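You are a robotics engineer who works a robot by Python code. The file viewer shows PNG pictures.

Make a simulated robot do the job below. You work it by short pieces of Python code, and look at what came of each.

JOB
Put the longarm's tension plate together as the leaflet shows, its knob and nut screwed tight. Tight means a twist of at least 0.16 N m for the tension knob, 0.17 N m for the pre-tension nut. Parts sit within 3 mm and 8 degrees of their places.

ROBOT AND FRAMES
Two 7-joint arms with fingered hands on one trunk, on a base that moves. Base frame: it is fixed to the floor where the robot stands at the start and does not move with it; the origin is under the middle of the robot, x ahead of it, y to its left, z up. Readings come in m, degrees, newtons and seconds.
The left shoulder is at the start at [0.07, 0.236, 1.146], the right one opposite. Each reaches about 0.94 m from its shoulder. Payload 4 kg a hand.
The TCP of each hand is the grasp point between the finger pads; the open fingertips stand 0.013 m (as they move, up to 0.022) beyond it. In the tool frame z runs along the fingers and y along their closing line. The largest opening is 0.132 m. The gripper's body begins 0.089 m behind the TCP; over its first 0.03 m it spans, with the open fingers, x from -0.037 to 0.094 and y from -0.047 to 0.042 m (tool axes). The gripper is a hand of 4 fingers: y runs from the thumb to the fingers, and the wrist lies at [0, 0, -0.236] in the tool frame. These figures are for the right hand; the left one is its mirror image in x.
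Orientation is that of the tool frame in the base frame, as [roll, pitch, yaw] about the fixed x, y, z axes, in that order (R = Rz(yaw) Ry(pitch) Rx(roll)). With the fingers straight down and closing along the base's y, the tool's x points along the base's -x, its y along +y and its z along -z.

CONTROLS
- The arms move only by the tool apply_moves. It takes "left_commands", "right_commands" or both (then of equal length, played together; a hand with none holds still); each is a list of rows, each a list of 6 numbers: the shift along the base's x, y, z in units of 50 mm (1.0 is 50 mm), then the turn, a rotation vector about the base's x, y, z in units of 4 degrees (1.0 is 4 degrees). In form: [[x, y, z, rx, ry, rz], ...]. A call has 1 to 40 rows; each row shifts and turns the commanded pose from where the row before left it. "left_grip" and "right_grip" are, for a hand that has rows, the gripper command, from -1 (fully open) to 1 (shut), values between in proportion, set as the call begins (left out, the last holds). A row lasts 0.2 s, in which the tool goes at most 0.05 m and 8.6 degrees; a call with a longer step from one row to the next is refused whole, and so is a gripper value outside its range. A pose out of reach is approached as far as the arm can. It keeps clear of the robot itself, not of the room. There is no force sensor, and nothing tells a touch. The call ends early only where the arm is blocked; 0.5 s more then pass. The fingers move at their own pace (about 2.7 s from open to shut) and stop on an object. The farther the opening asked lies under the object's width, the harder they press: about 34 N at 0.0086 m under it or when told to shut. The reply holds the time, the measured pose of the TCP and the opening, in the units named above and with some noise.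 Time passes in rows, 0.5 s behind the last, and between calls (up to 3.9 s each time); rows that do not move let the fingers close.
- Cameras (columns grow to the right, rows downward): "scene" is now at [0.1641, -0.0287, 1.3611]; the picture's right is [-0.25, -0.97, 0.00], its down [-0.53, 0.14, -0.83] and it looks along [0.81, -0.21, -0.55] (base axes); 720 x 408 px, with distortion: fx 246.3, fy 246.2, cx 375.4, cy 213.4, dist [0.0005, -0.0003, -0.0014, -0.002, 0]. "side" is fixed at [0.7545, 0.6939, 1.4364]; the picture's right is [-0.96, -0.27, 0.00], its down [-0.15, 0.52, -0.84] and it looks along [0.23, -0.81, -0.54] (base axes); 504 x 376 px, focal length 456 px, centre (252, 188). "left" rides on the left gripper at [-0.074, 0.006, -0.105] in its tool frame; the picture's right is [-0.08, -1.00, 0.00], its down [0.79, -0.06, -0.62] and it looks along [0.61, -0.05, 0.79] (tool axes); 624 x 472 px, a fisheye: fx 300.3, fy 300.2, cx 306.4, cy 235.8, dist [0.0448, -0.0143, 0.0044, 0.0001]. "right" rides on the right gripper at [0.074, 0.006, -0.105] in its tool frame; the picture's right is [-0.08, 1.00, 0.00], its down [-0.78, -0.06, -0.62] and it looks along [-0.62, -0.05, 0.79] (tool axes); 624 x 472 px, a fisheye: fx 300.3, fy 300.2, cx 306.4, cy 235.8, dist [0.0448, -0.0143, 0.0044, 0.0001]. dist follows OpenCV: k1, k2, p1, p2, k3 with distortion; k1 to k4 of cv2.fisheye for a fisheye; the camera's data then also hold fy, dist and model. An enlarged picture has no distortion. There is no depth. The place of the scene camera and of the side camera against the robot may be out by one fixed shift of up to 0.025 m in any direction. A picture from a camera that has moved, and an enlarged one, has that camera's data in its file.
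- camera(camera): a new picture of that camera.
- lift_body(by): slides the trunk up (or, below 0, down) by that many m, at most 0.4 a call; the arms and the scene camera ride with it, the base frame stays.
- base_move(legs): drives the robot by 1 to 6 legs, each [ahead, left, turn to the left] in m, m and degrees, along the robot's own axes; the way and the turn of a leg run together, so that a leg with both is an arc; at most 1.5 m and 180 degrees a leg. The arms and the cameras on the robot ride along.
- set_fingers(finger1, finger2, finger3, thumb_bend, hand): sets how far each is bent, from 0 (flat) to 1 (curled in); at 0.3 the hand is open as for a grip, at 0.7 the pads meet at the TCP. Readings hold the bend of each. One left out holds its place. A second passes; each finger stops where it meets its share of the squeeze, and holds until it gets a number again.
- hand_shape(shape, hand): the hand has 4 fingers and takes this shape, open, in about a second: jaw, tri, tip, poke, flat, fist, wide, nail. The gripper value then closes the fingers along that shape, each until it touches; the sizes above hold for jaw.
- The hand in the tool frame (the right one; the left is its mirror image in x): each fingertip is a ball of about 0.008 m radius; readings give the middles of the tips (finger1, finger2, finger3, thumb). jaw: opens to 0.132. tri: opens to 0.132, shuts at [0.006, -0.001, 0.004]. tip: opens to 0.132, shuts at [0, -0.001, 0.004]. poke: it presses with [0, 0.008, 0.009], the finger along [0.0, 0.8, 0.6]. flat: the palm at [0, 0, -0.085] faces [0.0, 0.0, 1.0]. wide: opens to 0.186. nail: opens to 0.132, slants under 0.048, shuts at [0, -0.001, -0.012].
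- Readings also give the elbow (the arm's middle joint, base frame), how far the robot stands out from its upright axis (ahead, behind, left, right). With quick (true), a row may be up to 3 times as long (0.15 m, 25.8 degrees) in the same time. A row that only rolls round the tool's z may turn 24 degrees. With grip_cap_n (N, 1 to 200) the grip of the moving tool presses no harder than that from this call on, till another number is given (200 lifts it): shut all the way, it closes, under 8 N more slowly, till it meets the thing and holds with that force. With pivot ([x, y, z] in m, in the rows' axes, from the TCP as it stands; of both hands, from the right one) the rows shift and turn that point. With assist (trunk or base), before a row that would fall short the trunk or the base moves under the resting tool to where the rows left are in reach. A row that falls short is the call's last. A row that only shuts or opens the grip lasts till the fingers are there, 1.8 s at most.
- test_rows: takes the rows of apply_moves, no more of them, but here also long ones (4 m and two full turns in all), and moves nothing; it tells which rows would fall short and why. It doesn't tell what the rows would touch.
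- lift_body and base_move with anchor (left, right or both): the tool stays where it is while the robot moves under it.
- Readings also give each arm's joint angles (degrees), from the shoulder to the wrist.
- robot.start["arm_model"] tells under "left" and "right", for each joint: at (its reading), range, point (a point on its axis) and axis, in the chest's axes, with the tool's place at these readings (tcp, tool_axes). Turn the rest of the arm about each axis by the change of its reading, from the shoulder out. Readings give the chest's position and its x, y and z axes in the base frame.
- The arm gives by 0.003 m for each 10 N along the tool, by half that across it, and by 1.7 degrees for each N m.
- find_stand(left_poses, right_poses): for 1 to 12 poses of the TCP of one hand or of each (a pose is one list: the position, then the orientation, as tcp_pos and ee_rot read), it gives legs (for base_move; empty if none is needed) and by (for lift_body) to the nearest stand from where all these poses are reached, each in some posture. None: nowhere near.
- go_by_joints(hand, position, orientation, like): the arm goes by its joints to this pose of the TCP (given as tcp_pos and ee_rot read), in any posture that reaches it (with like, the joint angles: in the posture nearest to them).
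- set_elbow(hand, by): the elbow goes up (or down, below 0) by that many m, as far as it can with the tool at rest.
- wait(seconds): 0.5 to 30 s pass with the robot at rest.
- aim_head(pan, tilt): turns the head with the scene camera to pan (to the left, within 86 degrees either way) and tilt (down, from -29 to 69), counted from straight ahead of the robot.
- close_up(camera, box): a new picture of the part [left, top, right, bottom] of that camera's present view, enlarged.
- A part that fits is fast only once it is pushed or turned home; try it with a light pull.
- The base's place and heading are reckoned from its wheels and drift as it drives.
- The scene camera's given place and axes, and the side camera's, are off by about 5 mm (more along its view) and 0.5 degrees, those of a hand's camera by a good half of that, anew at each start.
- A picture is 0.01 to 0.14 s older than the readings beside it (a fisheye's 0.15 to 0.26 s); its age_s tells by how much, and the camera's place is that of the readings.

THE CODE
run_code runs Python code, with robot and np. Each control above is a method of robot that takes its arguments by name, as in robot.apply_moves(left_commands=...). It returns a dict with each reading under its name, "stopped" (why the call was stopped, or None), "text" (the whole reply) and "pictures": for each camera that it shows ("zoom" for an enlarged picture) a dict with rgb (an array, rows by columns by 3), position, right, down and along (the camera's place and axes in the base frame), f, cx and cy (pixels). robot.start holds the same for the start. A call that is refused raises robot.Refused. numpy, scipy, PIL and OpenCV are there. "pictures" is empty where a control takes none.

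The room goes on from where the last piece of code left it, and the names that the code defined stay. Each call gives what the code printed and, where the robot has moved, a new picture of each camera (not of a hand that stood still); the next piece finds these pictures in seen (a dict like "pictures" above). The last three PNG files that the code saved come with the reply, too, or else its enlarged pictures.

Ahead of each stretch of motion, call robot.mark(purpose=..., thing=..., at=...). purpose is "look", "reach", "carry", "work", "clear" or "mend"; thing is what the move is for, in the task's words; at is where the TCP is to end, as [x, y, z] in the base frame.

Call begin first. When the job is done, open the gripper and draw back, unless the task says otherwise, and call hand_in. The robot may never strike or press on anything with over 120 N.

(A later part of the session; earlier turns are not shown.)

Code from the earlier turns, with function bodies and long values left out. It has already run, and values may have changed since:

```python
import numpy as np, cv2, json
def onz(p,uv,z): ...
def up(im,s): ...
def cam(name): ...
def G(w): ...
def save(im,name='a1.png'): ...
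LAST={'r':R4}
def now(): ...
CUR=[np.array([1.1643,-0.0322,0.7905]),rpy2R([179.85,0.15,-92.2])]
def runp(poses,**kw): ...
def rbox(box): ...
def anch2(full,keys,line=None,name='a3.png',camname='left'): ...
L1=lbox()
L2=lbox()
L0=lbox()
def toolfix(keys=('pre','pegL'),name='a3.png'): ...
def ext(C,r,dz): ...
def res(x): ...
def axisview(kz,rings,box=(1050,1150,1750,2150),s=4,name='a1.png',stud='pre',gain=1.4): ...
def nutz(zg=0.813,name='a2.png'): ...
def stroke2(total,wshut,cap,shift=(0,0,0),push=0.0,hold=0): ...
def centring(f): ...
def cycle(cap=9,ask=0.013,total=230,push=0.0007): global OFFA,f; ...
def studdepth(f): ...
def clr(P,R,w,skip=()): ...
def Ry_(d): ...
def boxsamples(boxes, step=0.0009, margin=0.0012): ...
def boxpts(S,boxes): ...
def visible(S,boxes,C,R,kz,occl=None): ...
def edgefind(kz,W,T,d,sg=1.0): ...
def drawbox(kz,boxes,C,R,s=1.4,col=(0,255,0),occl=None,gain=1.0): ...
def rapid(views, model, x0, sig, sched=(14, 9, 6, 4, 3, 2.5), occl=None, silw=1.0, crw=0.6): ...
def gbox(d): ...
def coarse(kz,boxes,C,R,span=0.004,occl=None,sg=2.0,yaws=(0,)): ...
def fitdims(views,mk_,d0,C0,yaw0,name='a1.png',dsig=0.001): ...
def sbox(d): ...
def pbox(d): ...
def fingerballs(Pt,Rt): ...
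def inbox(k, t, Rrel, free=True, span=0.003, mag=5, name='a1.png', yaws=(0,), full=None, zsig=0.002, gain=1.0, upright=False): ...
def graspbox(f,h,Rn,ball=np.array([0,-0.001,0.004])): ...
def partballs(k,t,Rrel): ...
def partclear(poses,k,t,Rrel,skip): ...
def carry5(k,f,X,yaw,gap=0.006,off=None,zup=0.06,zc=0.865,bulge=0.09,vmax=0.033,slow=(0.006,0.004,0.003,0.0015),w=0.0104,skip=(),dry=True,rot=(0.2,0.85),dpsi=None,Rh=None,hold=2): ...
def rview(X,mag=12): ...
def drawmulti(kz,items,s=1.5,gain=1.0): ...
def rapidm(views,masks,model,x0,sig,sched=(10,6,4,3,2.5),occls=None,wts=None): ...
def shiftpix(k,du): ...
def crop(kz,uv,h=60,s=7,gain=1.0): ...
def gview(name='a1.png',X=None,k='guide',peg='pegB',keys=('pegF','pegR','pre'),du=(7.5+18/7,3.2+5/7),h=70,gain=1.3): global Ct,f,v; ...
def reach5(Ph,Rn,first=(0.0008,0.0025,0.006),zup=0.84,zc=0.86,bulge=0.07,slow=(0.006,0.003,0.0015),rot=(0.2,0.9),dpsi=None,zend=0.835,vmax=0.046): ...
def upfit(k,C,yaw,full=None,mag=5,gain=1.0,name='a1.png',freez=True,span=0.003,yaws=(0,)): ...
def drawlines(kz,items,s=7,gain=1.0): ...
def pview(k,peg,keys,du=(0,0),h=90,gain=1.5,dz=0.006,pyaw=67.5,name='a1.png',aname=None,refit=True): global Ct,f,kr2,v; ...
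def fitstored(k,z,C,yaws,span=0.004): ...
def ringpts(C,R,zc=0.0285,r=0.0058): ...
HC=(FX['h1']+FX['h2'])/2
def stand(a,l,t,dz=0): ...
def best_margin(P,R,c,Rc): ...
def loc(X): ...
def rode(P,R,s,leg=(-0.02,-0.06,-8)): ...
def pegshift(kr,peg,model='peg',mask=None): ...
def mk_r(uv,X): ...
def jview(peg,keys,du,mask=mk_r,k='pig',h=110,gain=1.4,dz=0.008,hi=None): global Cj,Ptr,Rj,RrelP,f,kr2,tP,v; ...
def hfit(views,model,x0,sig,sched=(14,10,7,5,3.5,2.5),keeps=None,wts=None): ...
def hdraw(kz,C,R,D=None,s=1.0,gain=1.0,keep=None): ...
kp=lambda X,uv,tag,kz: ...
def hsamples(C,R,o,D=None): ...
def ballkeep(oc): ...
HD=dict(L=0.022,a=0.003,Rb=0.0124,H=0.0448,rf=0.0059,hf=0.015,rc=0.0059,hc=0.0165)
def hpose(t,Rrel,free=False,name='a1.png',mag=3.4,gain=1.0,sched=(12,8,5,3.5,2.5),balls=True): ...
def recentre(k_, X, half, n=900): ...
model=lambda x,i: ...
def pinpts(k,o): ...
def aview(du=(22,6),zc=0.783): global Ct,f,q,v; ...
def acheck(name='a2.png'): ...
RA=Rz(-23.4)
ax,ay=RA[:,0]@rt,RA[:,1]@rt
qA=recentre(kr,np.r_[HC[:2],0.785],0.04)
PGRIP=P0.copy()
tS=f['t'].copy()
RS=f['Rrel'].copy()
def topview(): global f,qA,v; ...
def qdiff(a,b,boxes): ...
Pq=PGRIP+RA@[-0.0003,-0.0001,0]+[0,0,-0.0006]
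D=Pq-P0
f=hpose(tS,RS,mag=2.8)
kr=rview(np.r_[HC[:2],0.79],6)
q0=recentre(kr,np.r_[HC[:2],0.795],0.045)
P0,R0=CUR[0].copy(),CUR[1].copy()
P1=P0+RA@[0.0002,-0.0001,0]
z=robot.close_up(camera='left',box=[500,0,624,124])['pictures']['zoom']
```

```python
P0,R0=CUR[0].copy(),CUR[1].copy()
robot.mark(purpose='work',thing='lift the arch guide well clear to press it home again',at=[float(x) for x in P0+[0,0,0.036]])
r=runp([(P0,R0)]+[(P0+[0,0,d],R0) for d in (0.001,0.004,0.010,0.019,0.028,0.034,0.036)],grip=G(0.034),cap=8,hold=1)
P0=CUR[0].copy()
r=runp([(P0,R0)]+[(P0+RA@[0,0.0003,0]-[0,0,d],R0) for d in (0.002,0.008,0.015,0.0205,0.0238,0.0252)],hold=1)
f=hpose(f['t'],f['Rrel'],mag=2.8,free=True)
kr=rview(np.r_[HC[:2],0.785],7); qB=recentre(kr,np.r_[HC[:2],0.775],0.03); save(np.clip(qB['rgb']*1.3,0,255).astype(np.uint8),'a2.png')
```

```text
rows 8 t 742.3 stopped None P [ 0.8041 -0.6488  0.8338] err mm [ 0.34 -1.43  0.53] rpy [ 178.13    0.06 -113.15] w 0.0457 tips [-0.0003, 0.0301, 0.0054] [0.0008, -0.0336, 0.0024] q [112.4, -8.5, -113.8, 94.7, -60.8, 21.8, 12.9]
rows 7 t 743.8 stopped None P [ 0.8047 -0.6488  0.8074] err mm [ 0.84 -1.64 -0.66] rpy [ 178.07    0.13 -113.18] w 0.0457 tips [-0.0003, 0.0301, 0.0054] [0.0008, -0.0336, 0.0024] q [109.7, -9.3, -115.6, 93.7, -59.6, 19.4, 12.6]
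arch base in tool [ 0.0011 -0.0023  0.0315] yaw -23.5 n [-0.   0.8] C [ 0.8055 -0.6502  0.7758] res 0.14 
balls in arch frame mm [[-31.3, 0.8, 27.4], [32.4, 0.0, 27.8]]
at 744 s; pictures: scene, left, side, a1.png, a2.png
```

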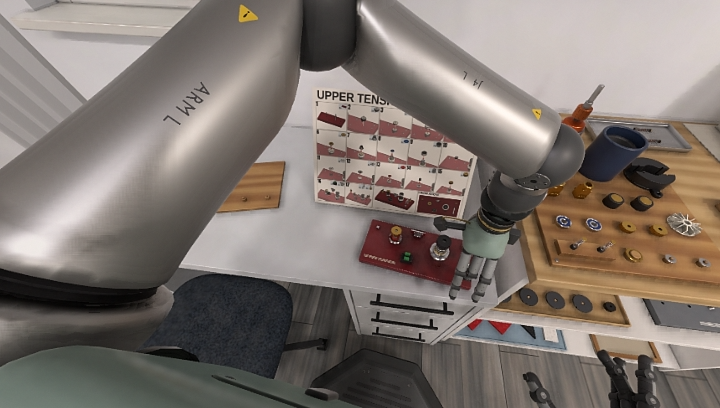

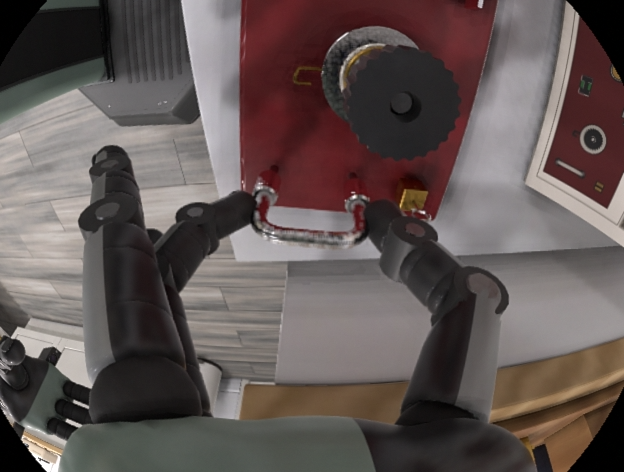

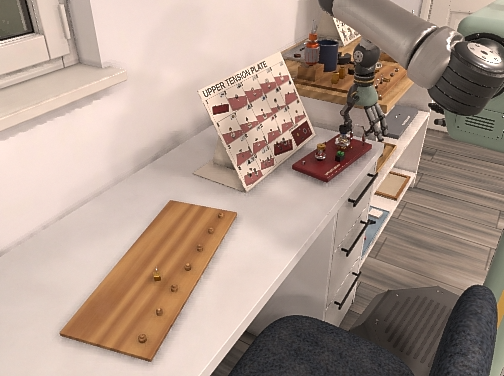

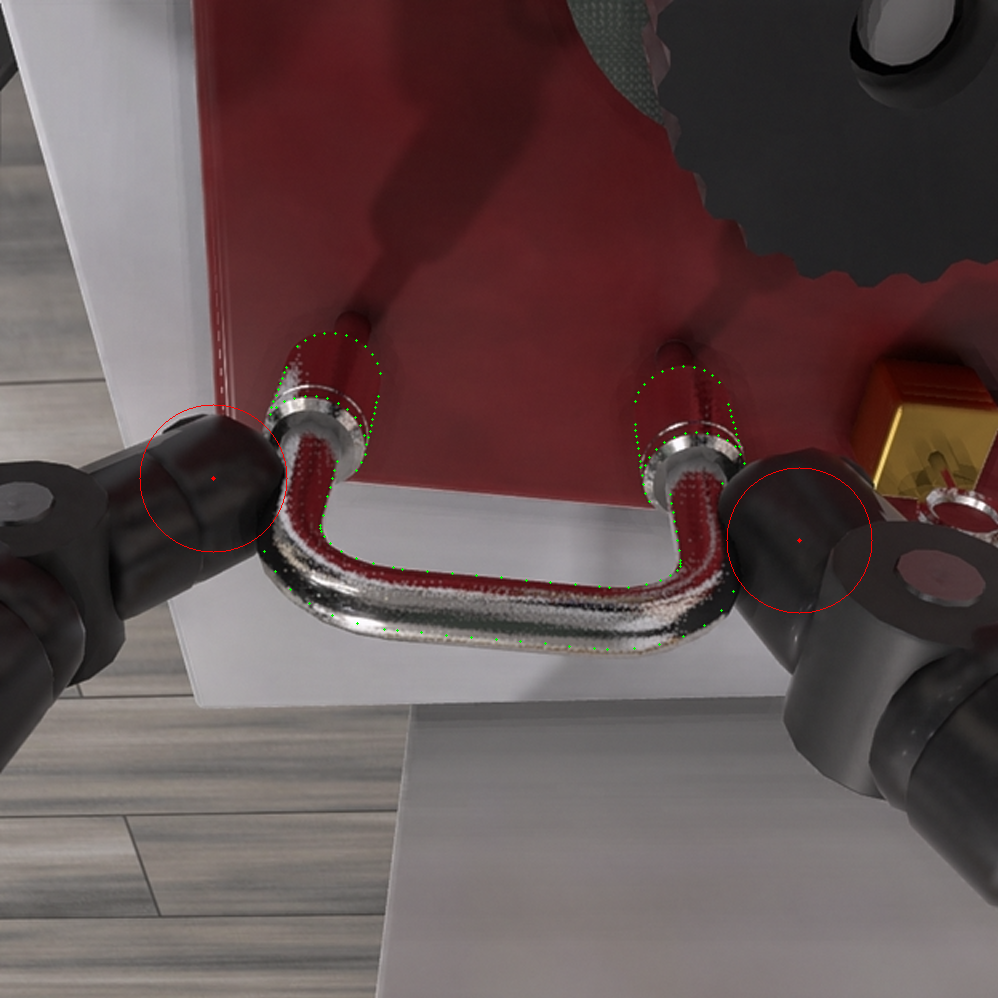

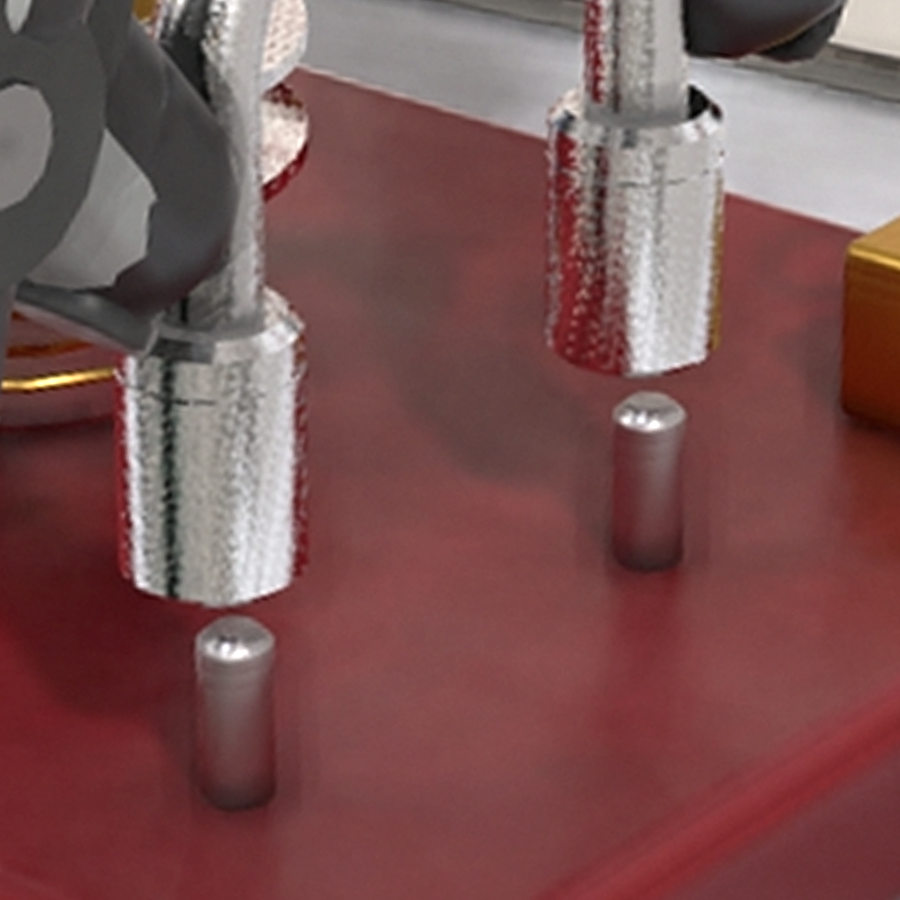

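```python
mid=RA.T@(np.mean([onz(f['kz'],np.array(u)/1.6,f['C'][2]-0.0153) for u in ((351,331),(678,359))],0)-f['C']); ex=mid[0]; ey=(0.0013-ax*ex)/ay; print('move arch x,y mm',ex*1e3,ey*1e3,mid*1e3)
P0,R0=CUR[0].copy(),CUR[1].copy(); dxy=RA@[ex,ey,0]*0.9
r=runp([(P0,R0)]+[(P0+dxy*s-[0,0,d],R0) for s,d in ((0.6,0.0006),(1,0.0015),(1,0.002))],hold=1)
f=hpose(f['t'],f['Rrel'],mag=2.8,free=True)
kr=rview(np.r_[HC[:2],0.785],7); qB=recentre(kr,np.r_[HC[:2],0.775],0.03); save(np.clip(qB['rgb']*1.3,0,255).astype(np.uint8),'a2.png')
```

```text
move arch x,y mm 0.819855964504112 -1.0088787939820034 [  0.8199  -0.7506 -15.3   ]
rows 4 t 744.7 stopped None P [ 0.8067 -0.6496  0.807 ] err mm [ 2.51 -1.31  0.9 ] rpy [ 178.02    0.15 -113.22] w 0.0457 tips [-0.0003, 0.0301, 0.0054] [0.0008, -0.0336, 0.0024] q [109.5, -9.5, -115.8, 93.3, -59.6, 19.4, 12.4]
arch base in tool [ 0.001  -0.0023  0.0314] yaw -23.6 n [0.1 0.7] C [ 0.8074 -0.6509  0.7755] res 0.16 
balls in arch frame mm [[-31.3, 0.7, 27.3], [32.4, 0.0, 27.8]]
at 745 s; pictures: scene, side, a1.png, a2.png
```

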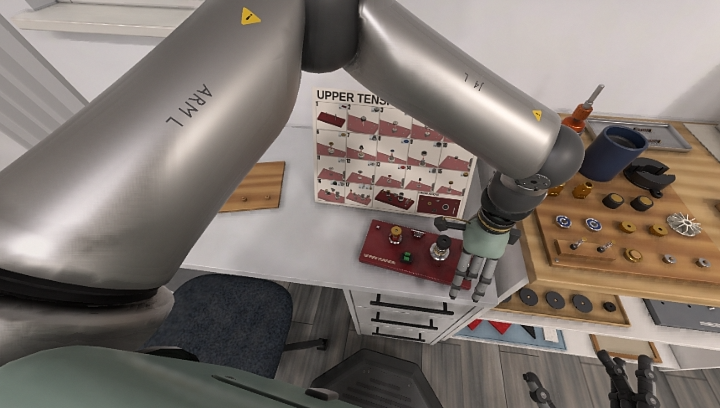

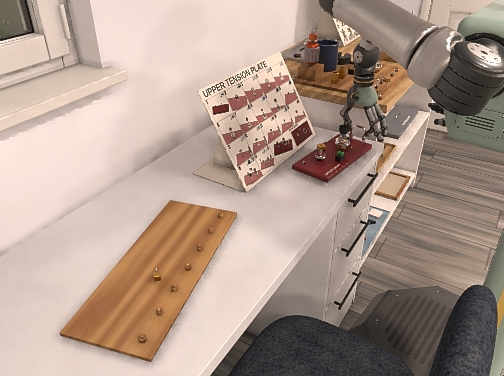

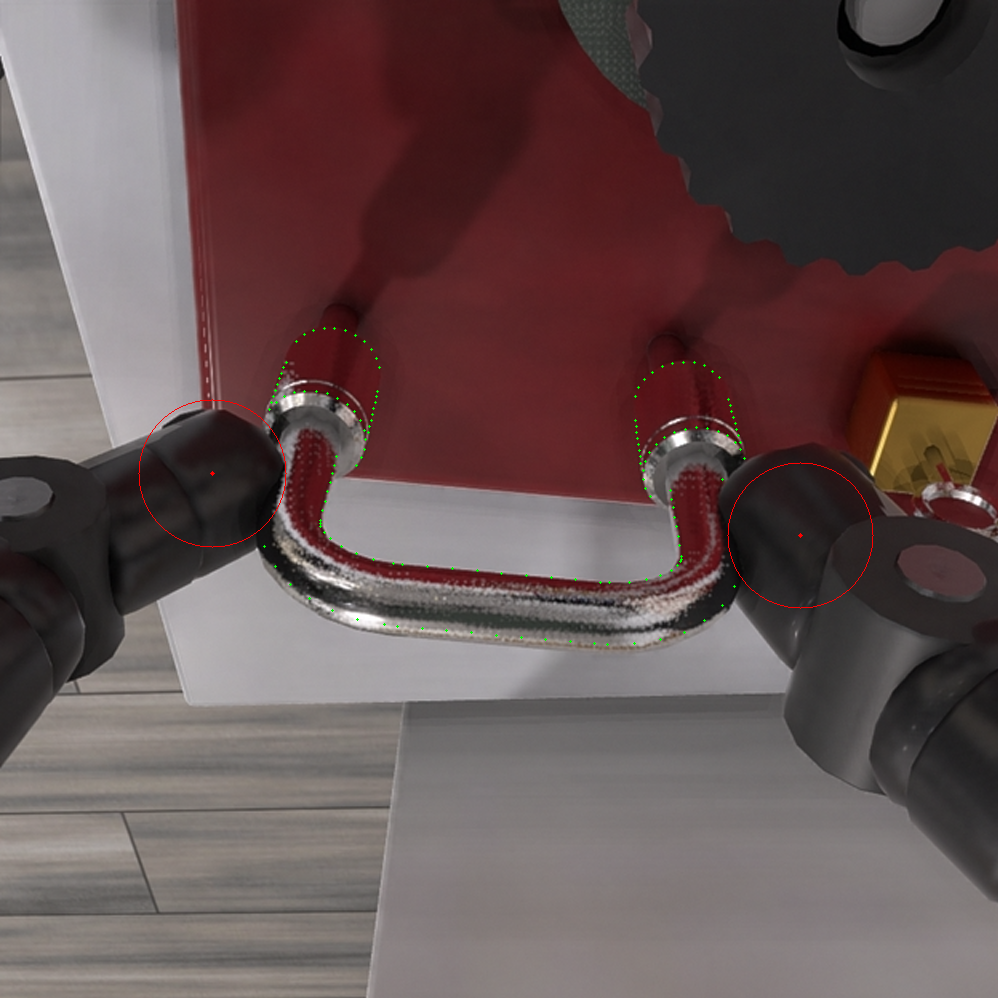

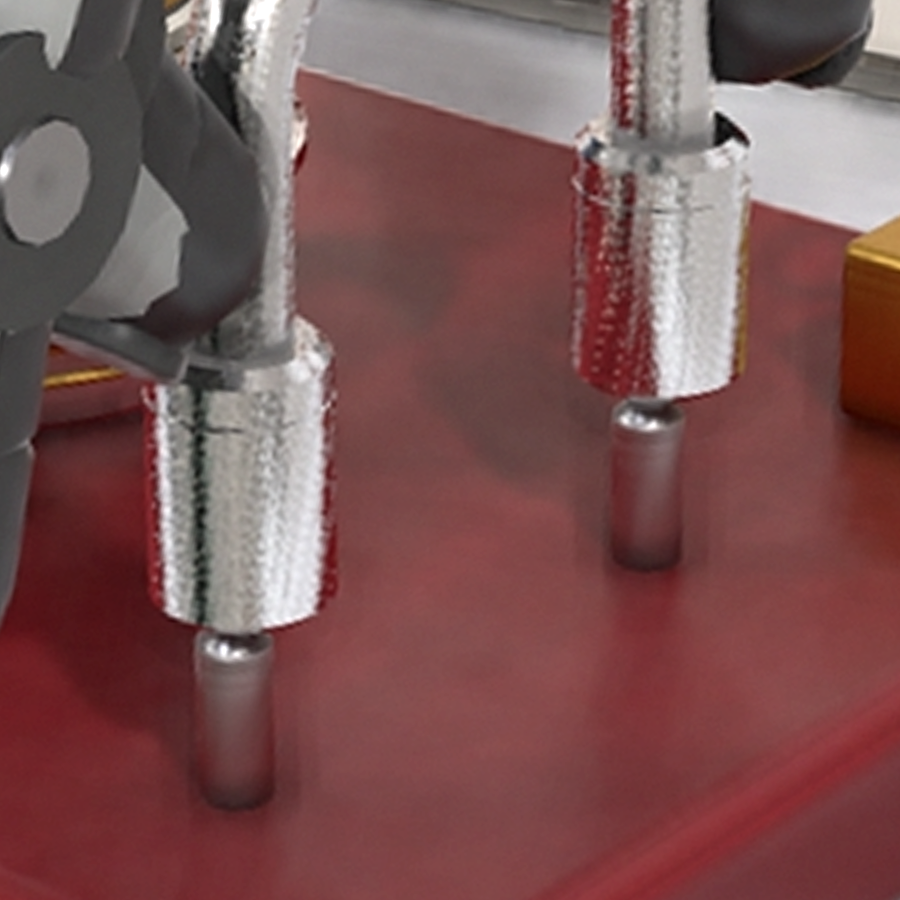

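```python
P0,R0=CUR[0].copy(),CUR[1].copy(); dxy=RA@[-0.0002,0.0004,0]
robot.mark(purpose='work',thing='press the arch guide home on its pins',at=[float(x) for x in P0+dxy-[0,0,0.0185]])
r=runp([(P0,R0)]+[(P0+dxy*s-[0,0,d],R0) for s,d in ((0.8,0.0008),(1,0.0022),(1,0.004),(1,0.0062),(1,0.0086),(1,0.011),(1,0.0132),(1,0.0152),(1,0.017),(1,0.0185))],cap=13,hold=2)
f=hpose(f['t'],f['Rrel'],mag=2.8,free=True)
v=anch2(f['full'],('knobtop',),None,name=None); print('true-cmd',((f['P']+v[:3]-CUR[0])*1e3).round(2))
kr=rview(np.r_[HC[:2],0.785],7); qC=recentre(kr,np.r_[HC[:2],0.775],0.03); save(np.clip(qC['rgb']*1.3,0,255).astype(np.uint8),'a2.png')
```

```text
rows 12 t 747.2 stopped None P [ 0.8057 -0.6498  0.7907] err mm [ 1.5  -1.97  3.16] rpy [ 178.26    0.04 -113.11] w 0.0444 tips [-0.0003, 0.0301, 0.0054] [-0.0001, -0.0328, 0.0024] q [107.7, -10.1, -116.9, 92.4, -58.9, 17.9, 12.1]
arch base in tool [ 0.0003 -0.0014  0.03  ] yaw -23.5 n [0.2 0. ] C [ 0.8061 -0.6502  0.7607] res 0.16 
balls in arch frame mm [[-30.8, 0.3, 25.5], [32.1, 0.6, 26.7]]
anchor [1.4  0.   0.35] [-0. -0.  0.] res [0.1]
true-cmd [ 2.91 -1.97  3.51]
at 747 s; pictures: scene, left, side, a1.png, a2.png
```

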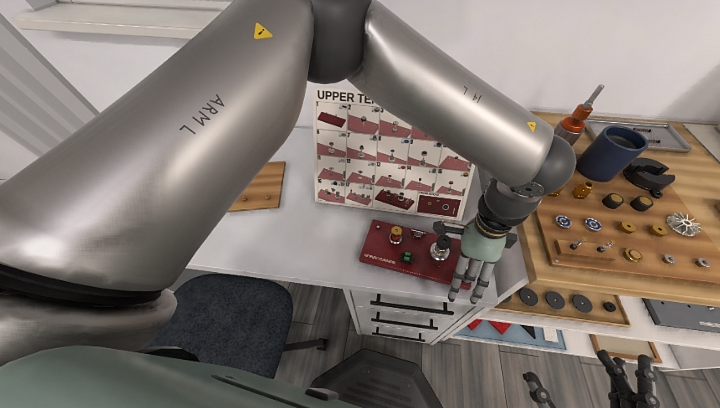

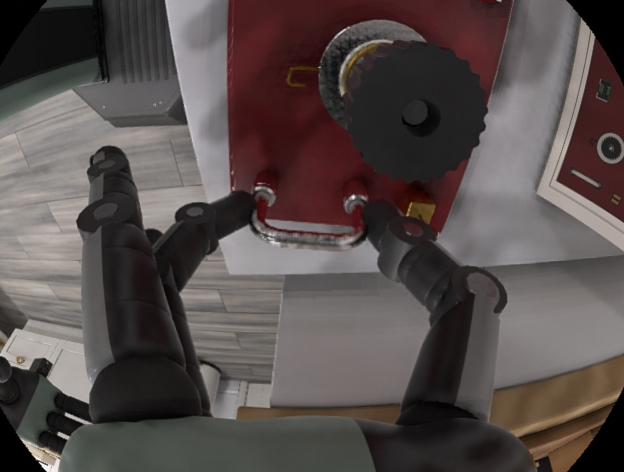

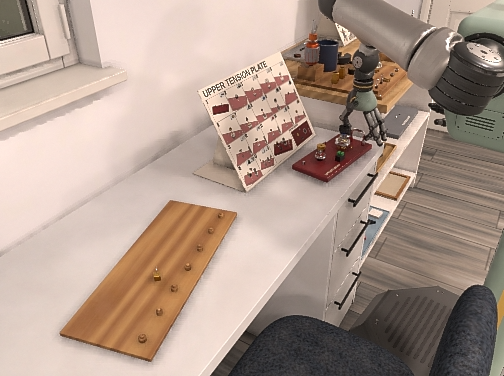

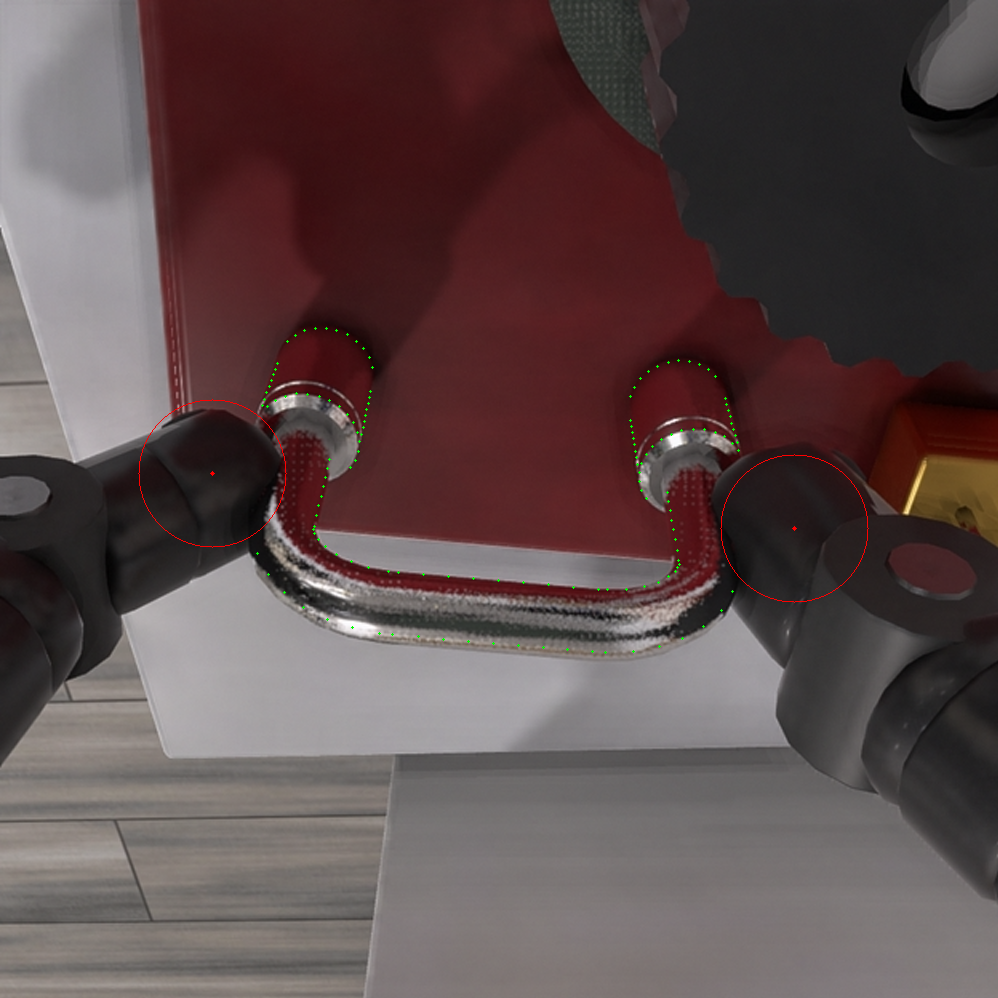

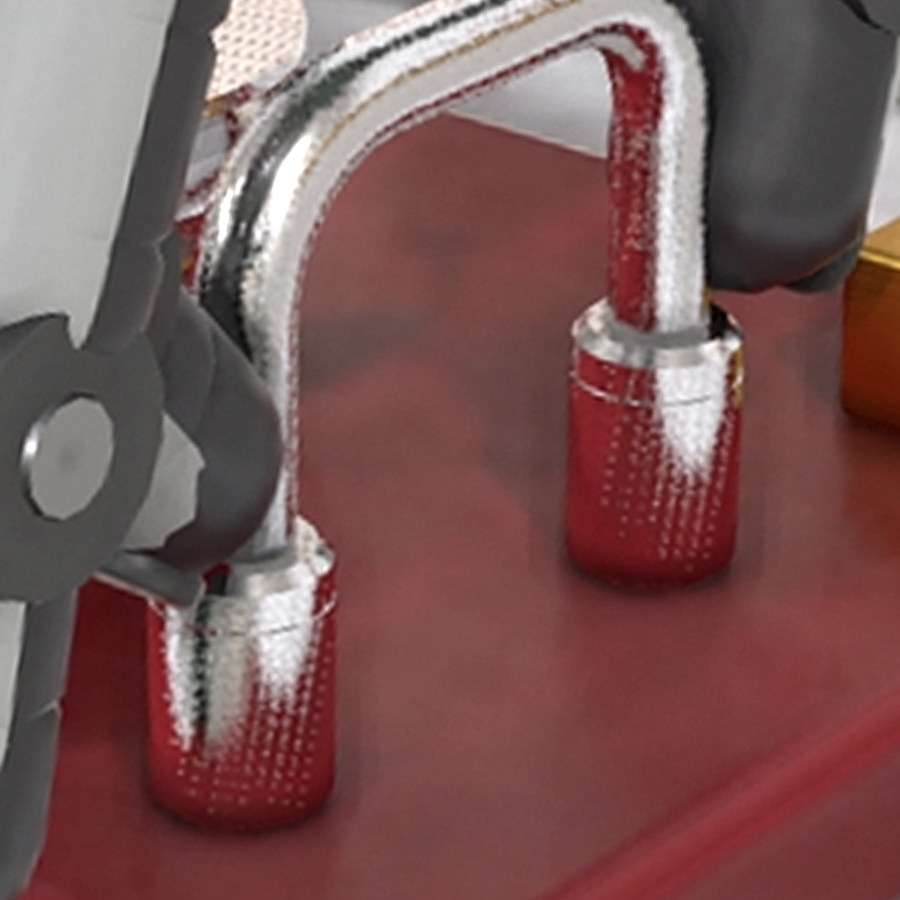

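```python
import inspect
import glob
for n in ['L0','L1','L2','LB0']:
    print(n, globals()[n].shape)
print(sorted(glob.glob('/workdir/runs/start0/*'))[:50])
save(L1,'a1.png'); save(L2,'a2.png'); save(L0,'a3.png')
```

```text
L0 (624, 624, 3)
L1 (624, 624, 3)
L2 (624, 624, 3)
LB0 (624, 624, 3)
['/workdir/runs/start0/a1.png', '/workdir/runs/start0/a2.png', '/workdir/runs/start0/a3.png', '/workdir/runs/start0/b1.png', '/workdir/runs/start0/b2.png', '/workdir/runs/start0/fit.png', '/workdir/runs/start0/now.json', '/workdir/runs/start0/pics', '/workdir/runs/start0/printed.txt']
at 747 s; pictures: a1.png, a2.png, a3.png
```

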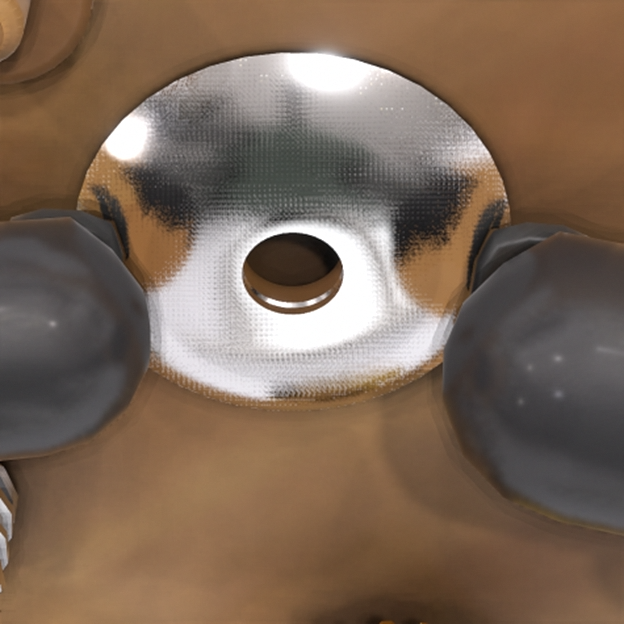

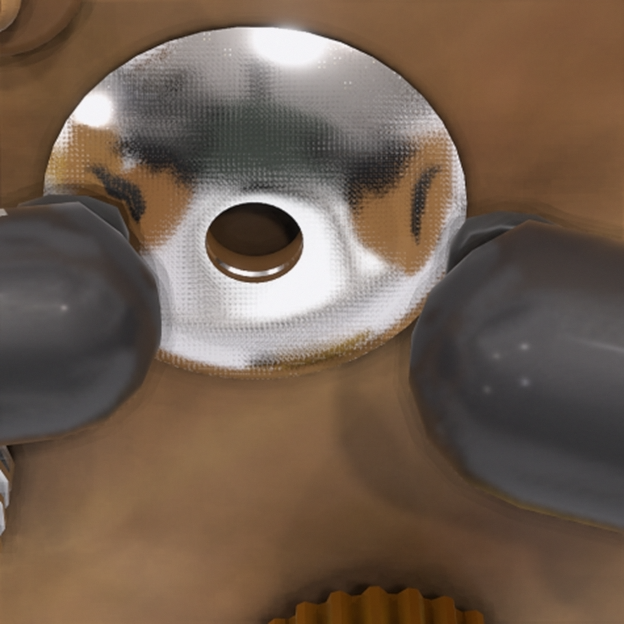

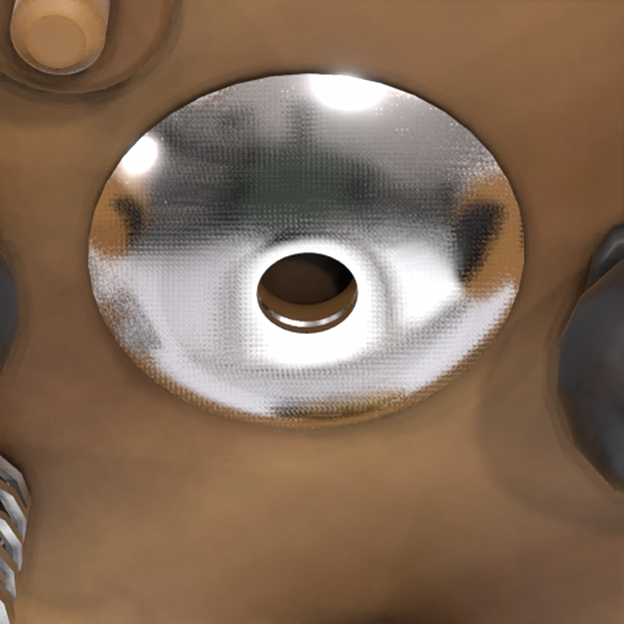

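```python
sc=cam('scene'); sd=cam('side')
save(up(sc['rgb'],2) if callable(up) else sc['rgb'],'a1.png'); save(up(sd['rgb'],2),'a2.png')
for n in ['zla','zlb','zl_sd','zl','zl2','zl3','zl4','zl_']:
    v=globals()[n]; print(n,v['rgb'].shape,np.round(v['position'],3),np.round(v['along'],2))
```

```text
zla (624, 624, 3) [ 1.068 -0.175  0.847] [-0.11 -0.61 -0.79]
zlb (624, 624, 3) [ 1.067 -0.176  0.875] [-0.11 -0.61 -0.79]
zl_sd (376, 504, 3) [0.754 0.694 1.436] [ 0.23 -0.81 -0.54]
zl (624, 624, 3) [ 0.877 -0.538  0.945] [-0.28 -0.55 -0.79]
zl2 (624, 624, 3) [ 0.912 -0.568  0.893] [-0.53 -0.31 -0.79]
zl3 (624, 624, 3) [ 0.912 -0.568  0.893] [-0.53 -0.31 -0.79]
zl4 (624, 624, 3) [ 0.976 -0.432  1.001] [-0.32  0.52 -0.79]
zl_ (624, 624, 3) [ 0.753 -0.633  0.884] [ 0.71  0.22 -0.67]
at 747 s; pictures: a1.png, a2.png
```

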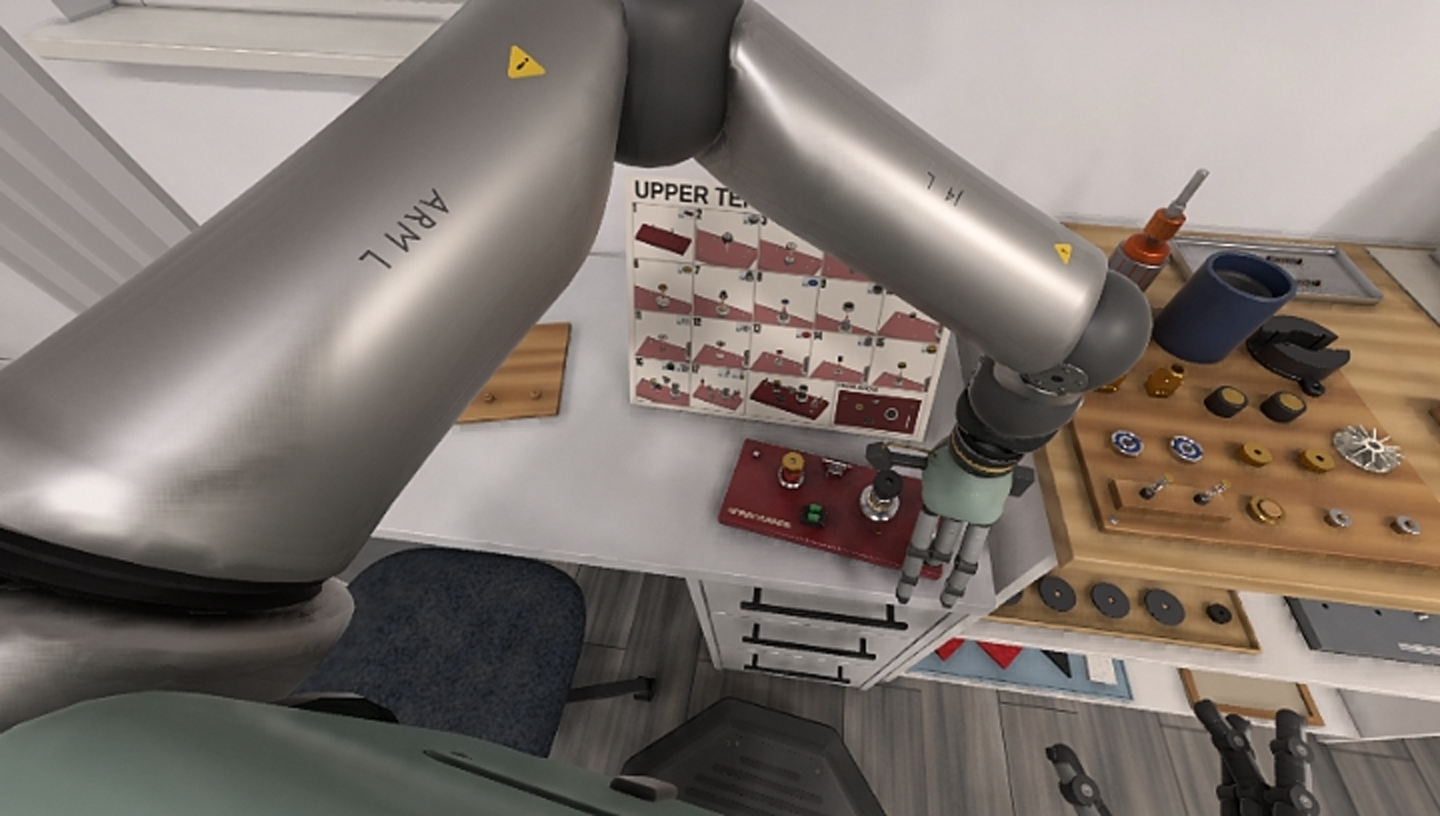

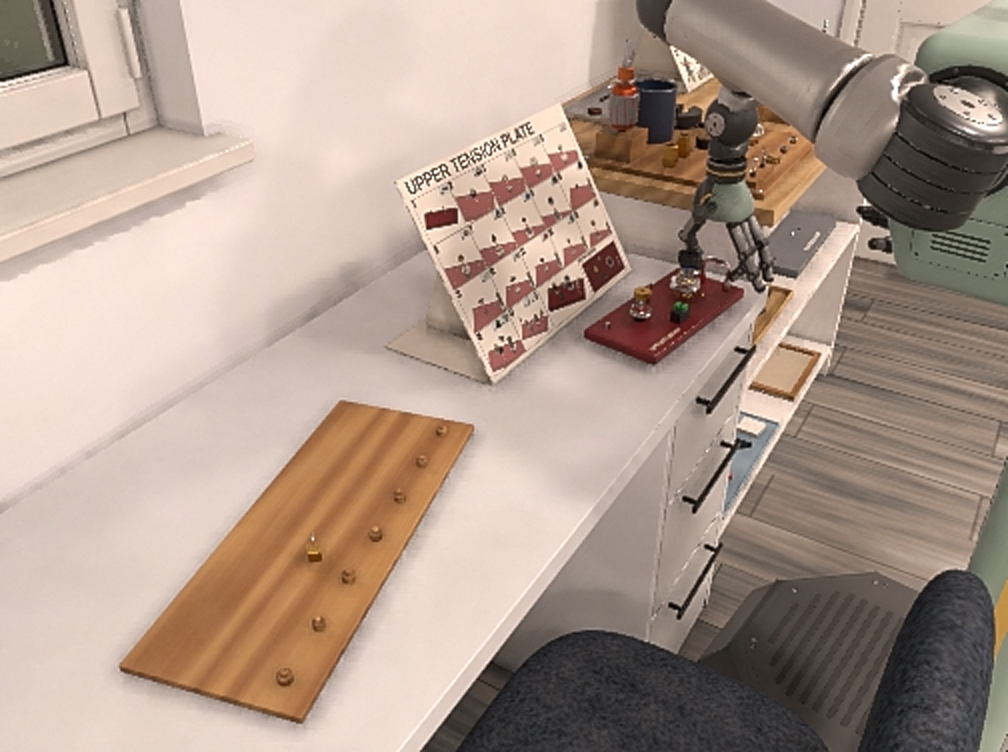

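```python
za_=robot.close_up(camera='scene',box=[312,165,402,216])['pictures']['zoom']
zb__=robot.close_up(camera='scene',box=[372,172,466,225])['pictures']['zoom']
save(up(za_['rgb'],2),'a1.png'); save(up(zb__['rgb'],2),'a2.png')
fr=cam('right'); save(up(fr['rgb'],2),'a3.png')
```

```text
at 747 s; pictures: a1.png, a2.png, a3.png
```

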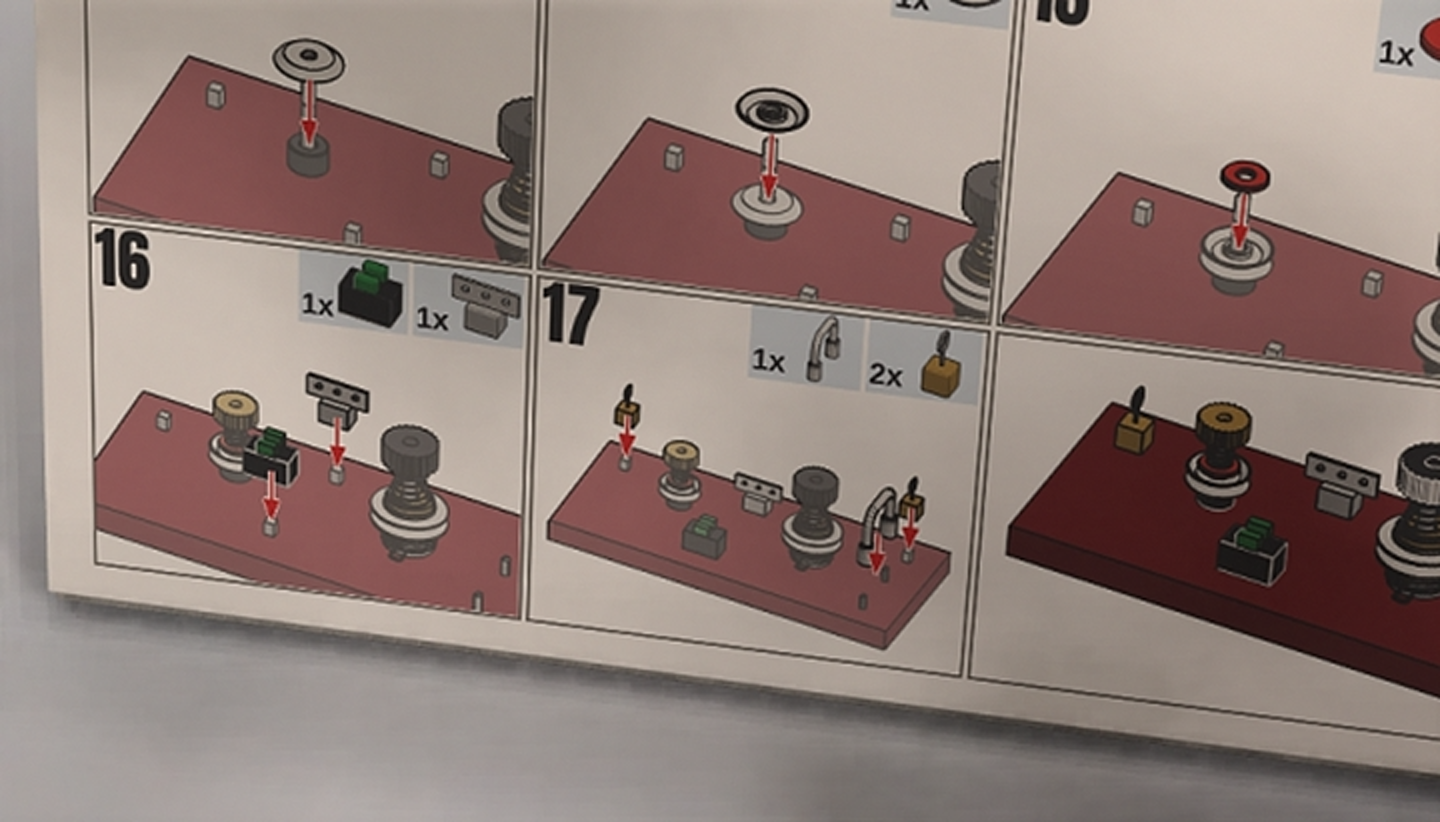

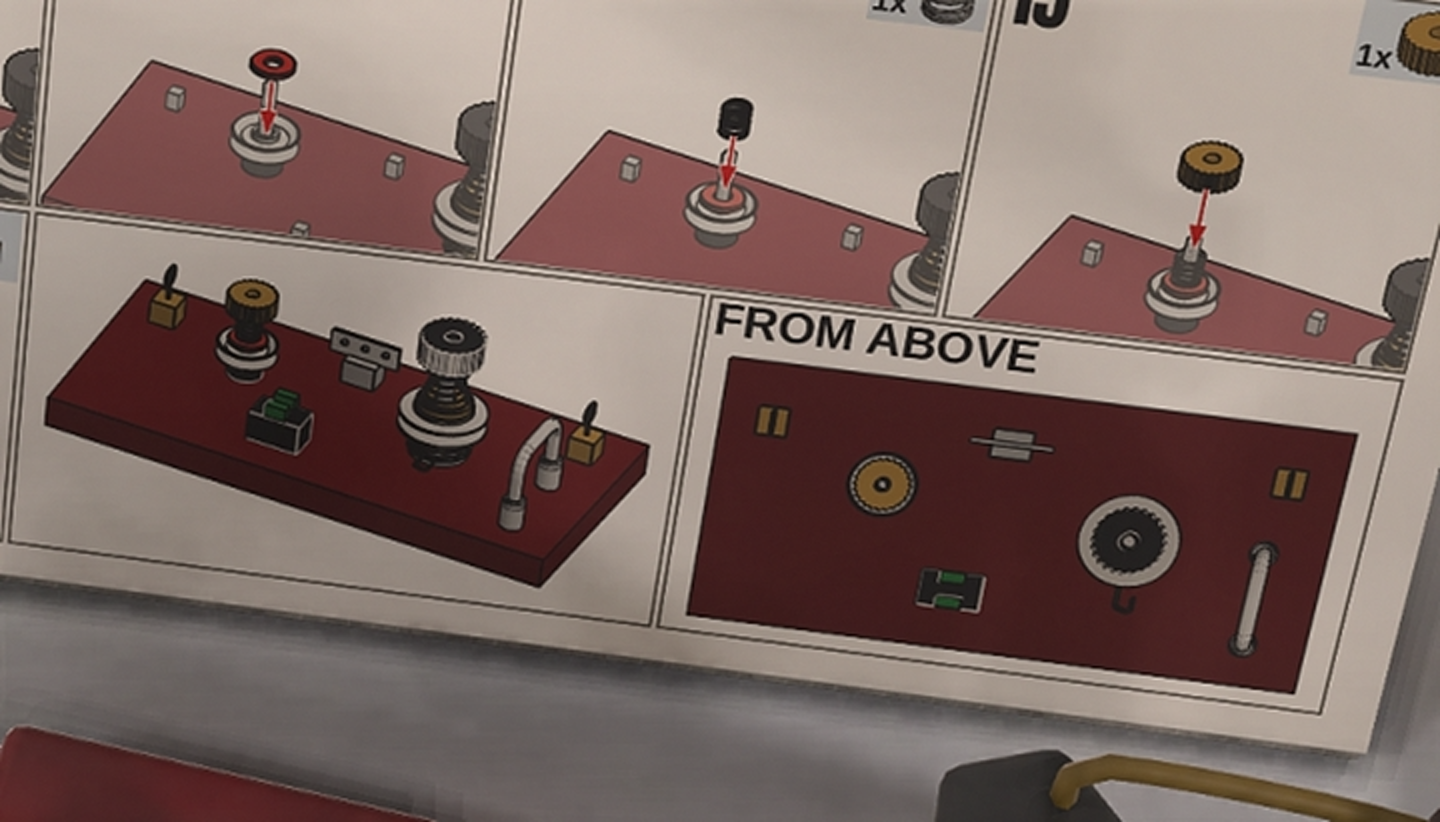

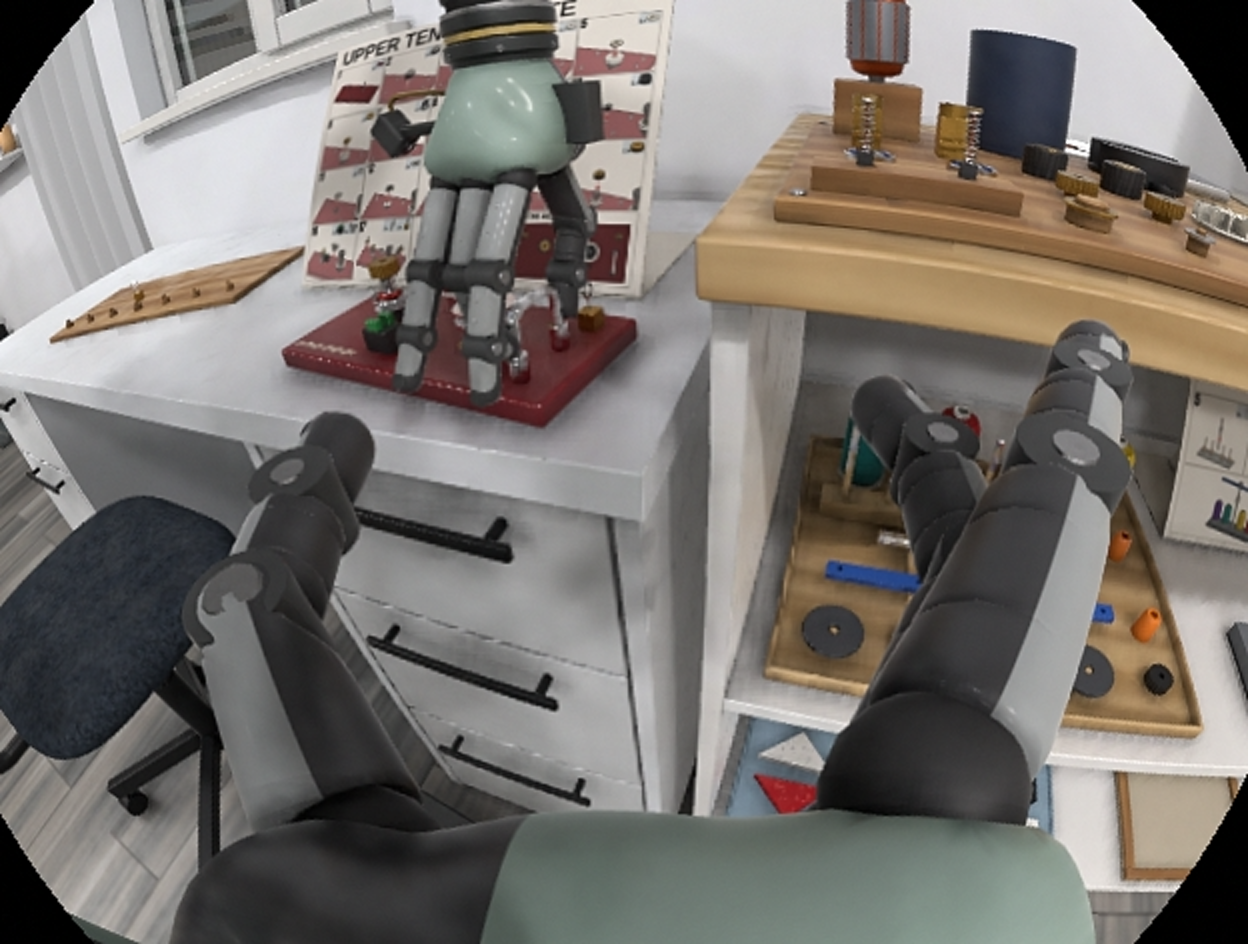

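```python
print(HD); print(RA); print(LAST['r']['left_fingertips'],LAST['r']['left_width'],now())
f=hpose(tS,RS,name='a1.png')
acheck()
```

```text
{'L': 0.022, 'a': 0.003, 'Rb': 0.0124, 'H': 0.0448, 'rf': 0.0059, 'hf': 0.015, 'rc': 0.0059, 'hc': 0.0165}
[[ 0.9178  0.3971  0.    ]
 [-0.3971  0.9178 -0.    ]
 [-0.      0.      1.    ]]
[[-0.0233, 0.0862, 0.0], [-0.0003, 0.0301, 0.0054], [0.0229, 0.078, 0.0047], [-0.0001, -0.0328, 0.0024]] 0.0444 (array([ 0.8057, -0.6498,  0.7907]), array([[-0.3924, -0.9194, -0.0276],
       [-0.9198,  0.3922,  0.0126],
       [-0.0007,  0.0303, -0.9995]]))
arch base in tool [ 0.0004 -0.0015  0.0305] yaw -23.6 n [-0. -0.] C [ 0.806  -0.6503  0.7602] res 0.22 
balls in arch frame mm [[-30.8, 0.4, 26.0], [32.2, 0.8, 27.1]]
right shift [0.0006 0.0007] 0.5
at 747 s; pictures: a1.png, a2.png
```

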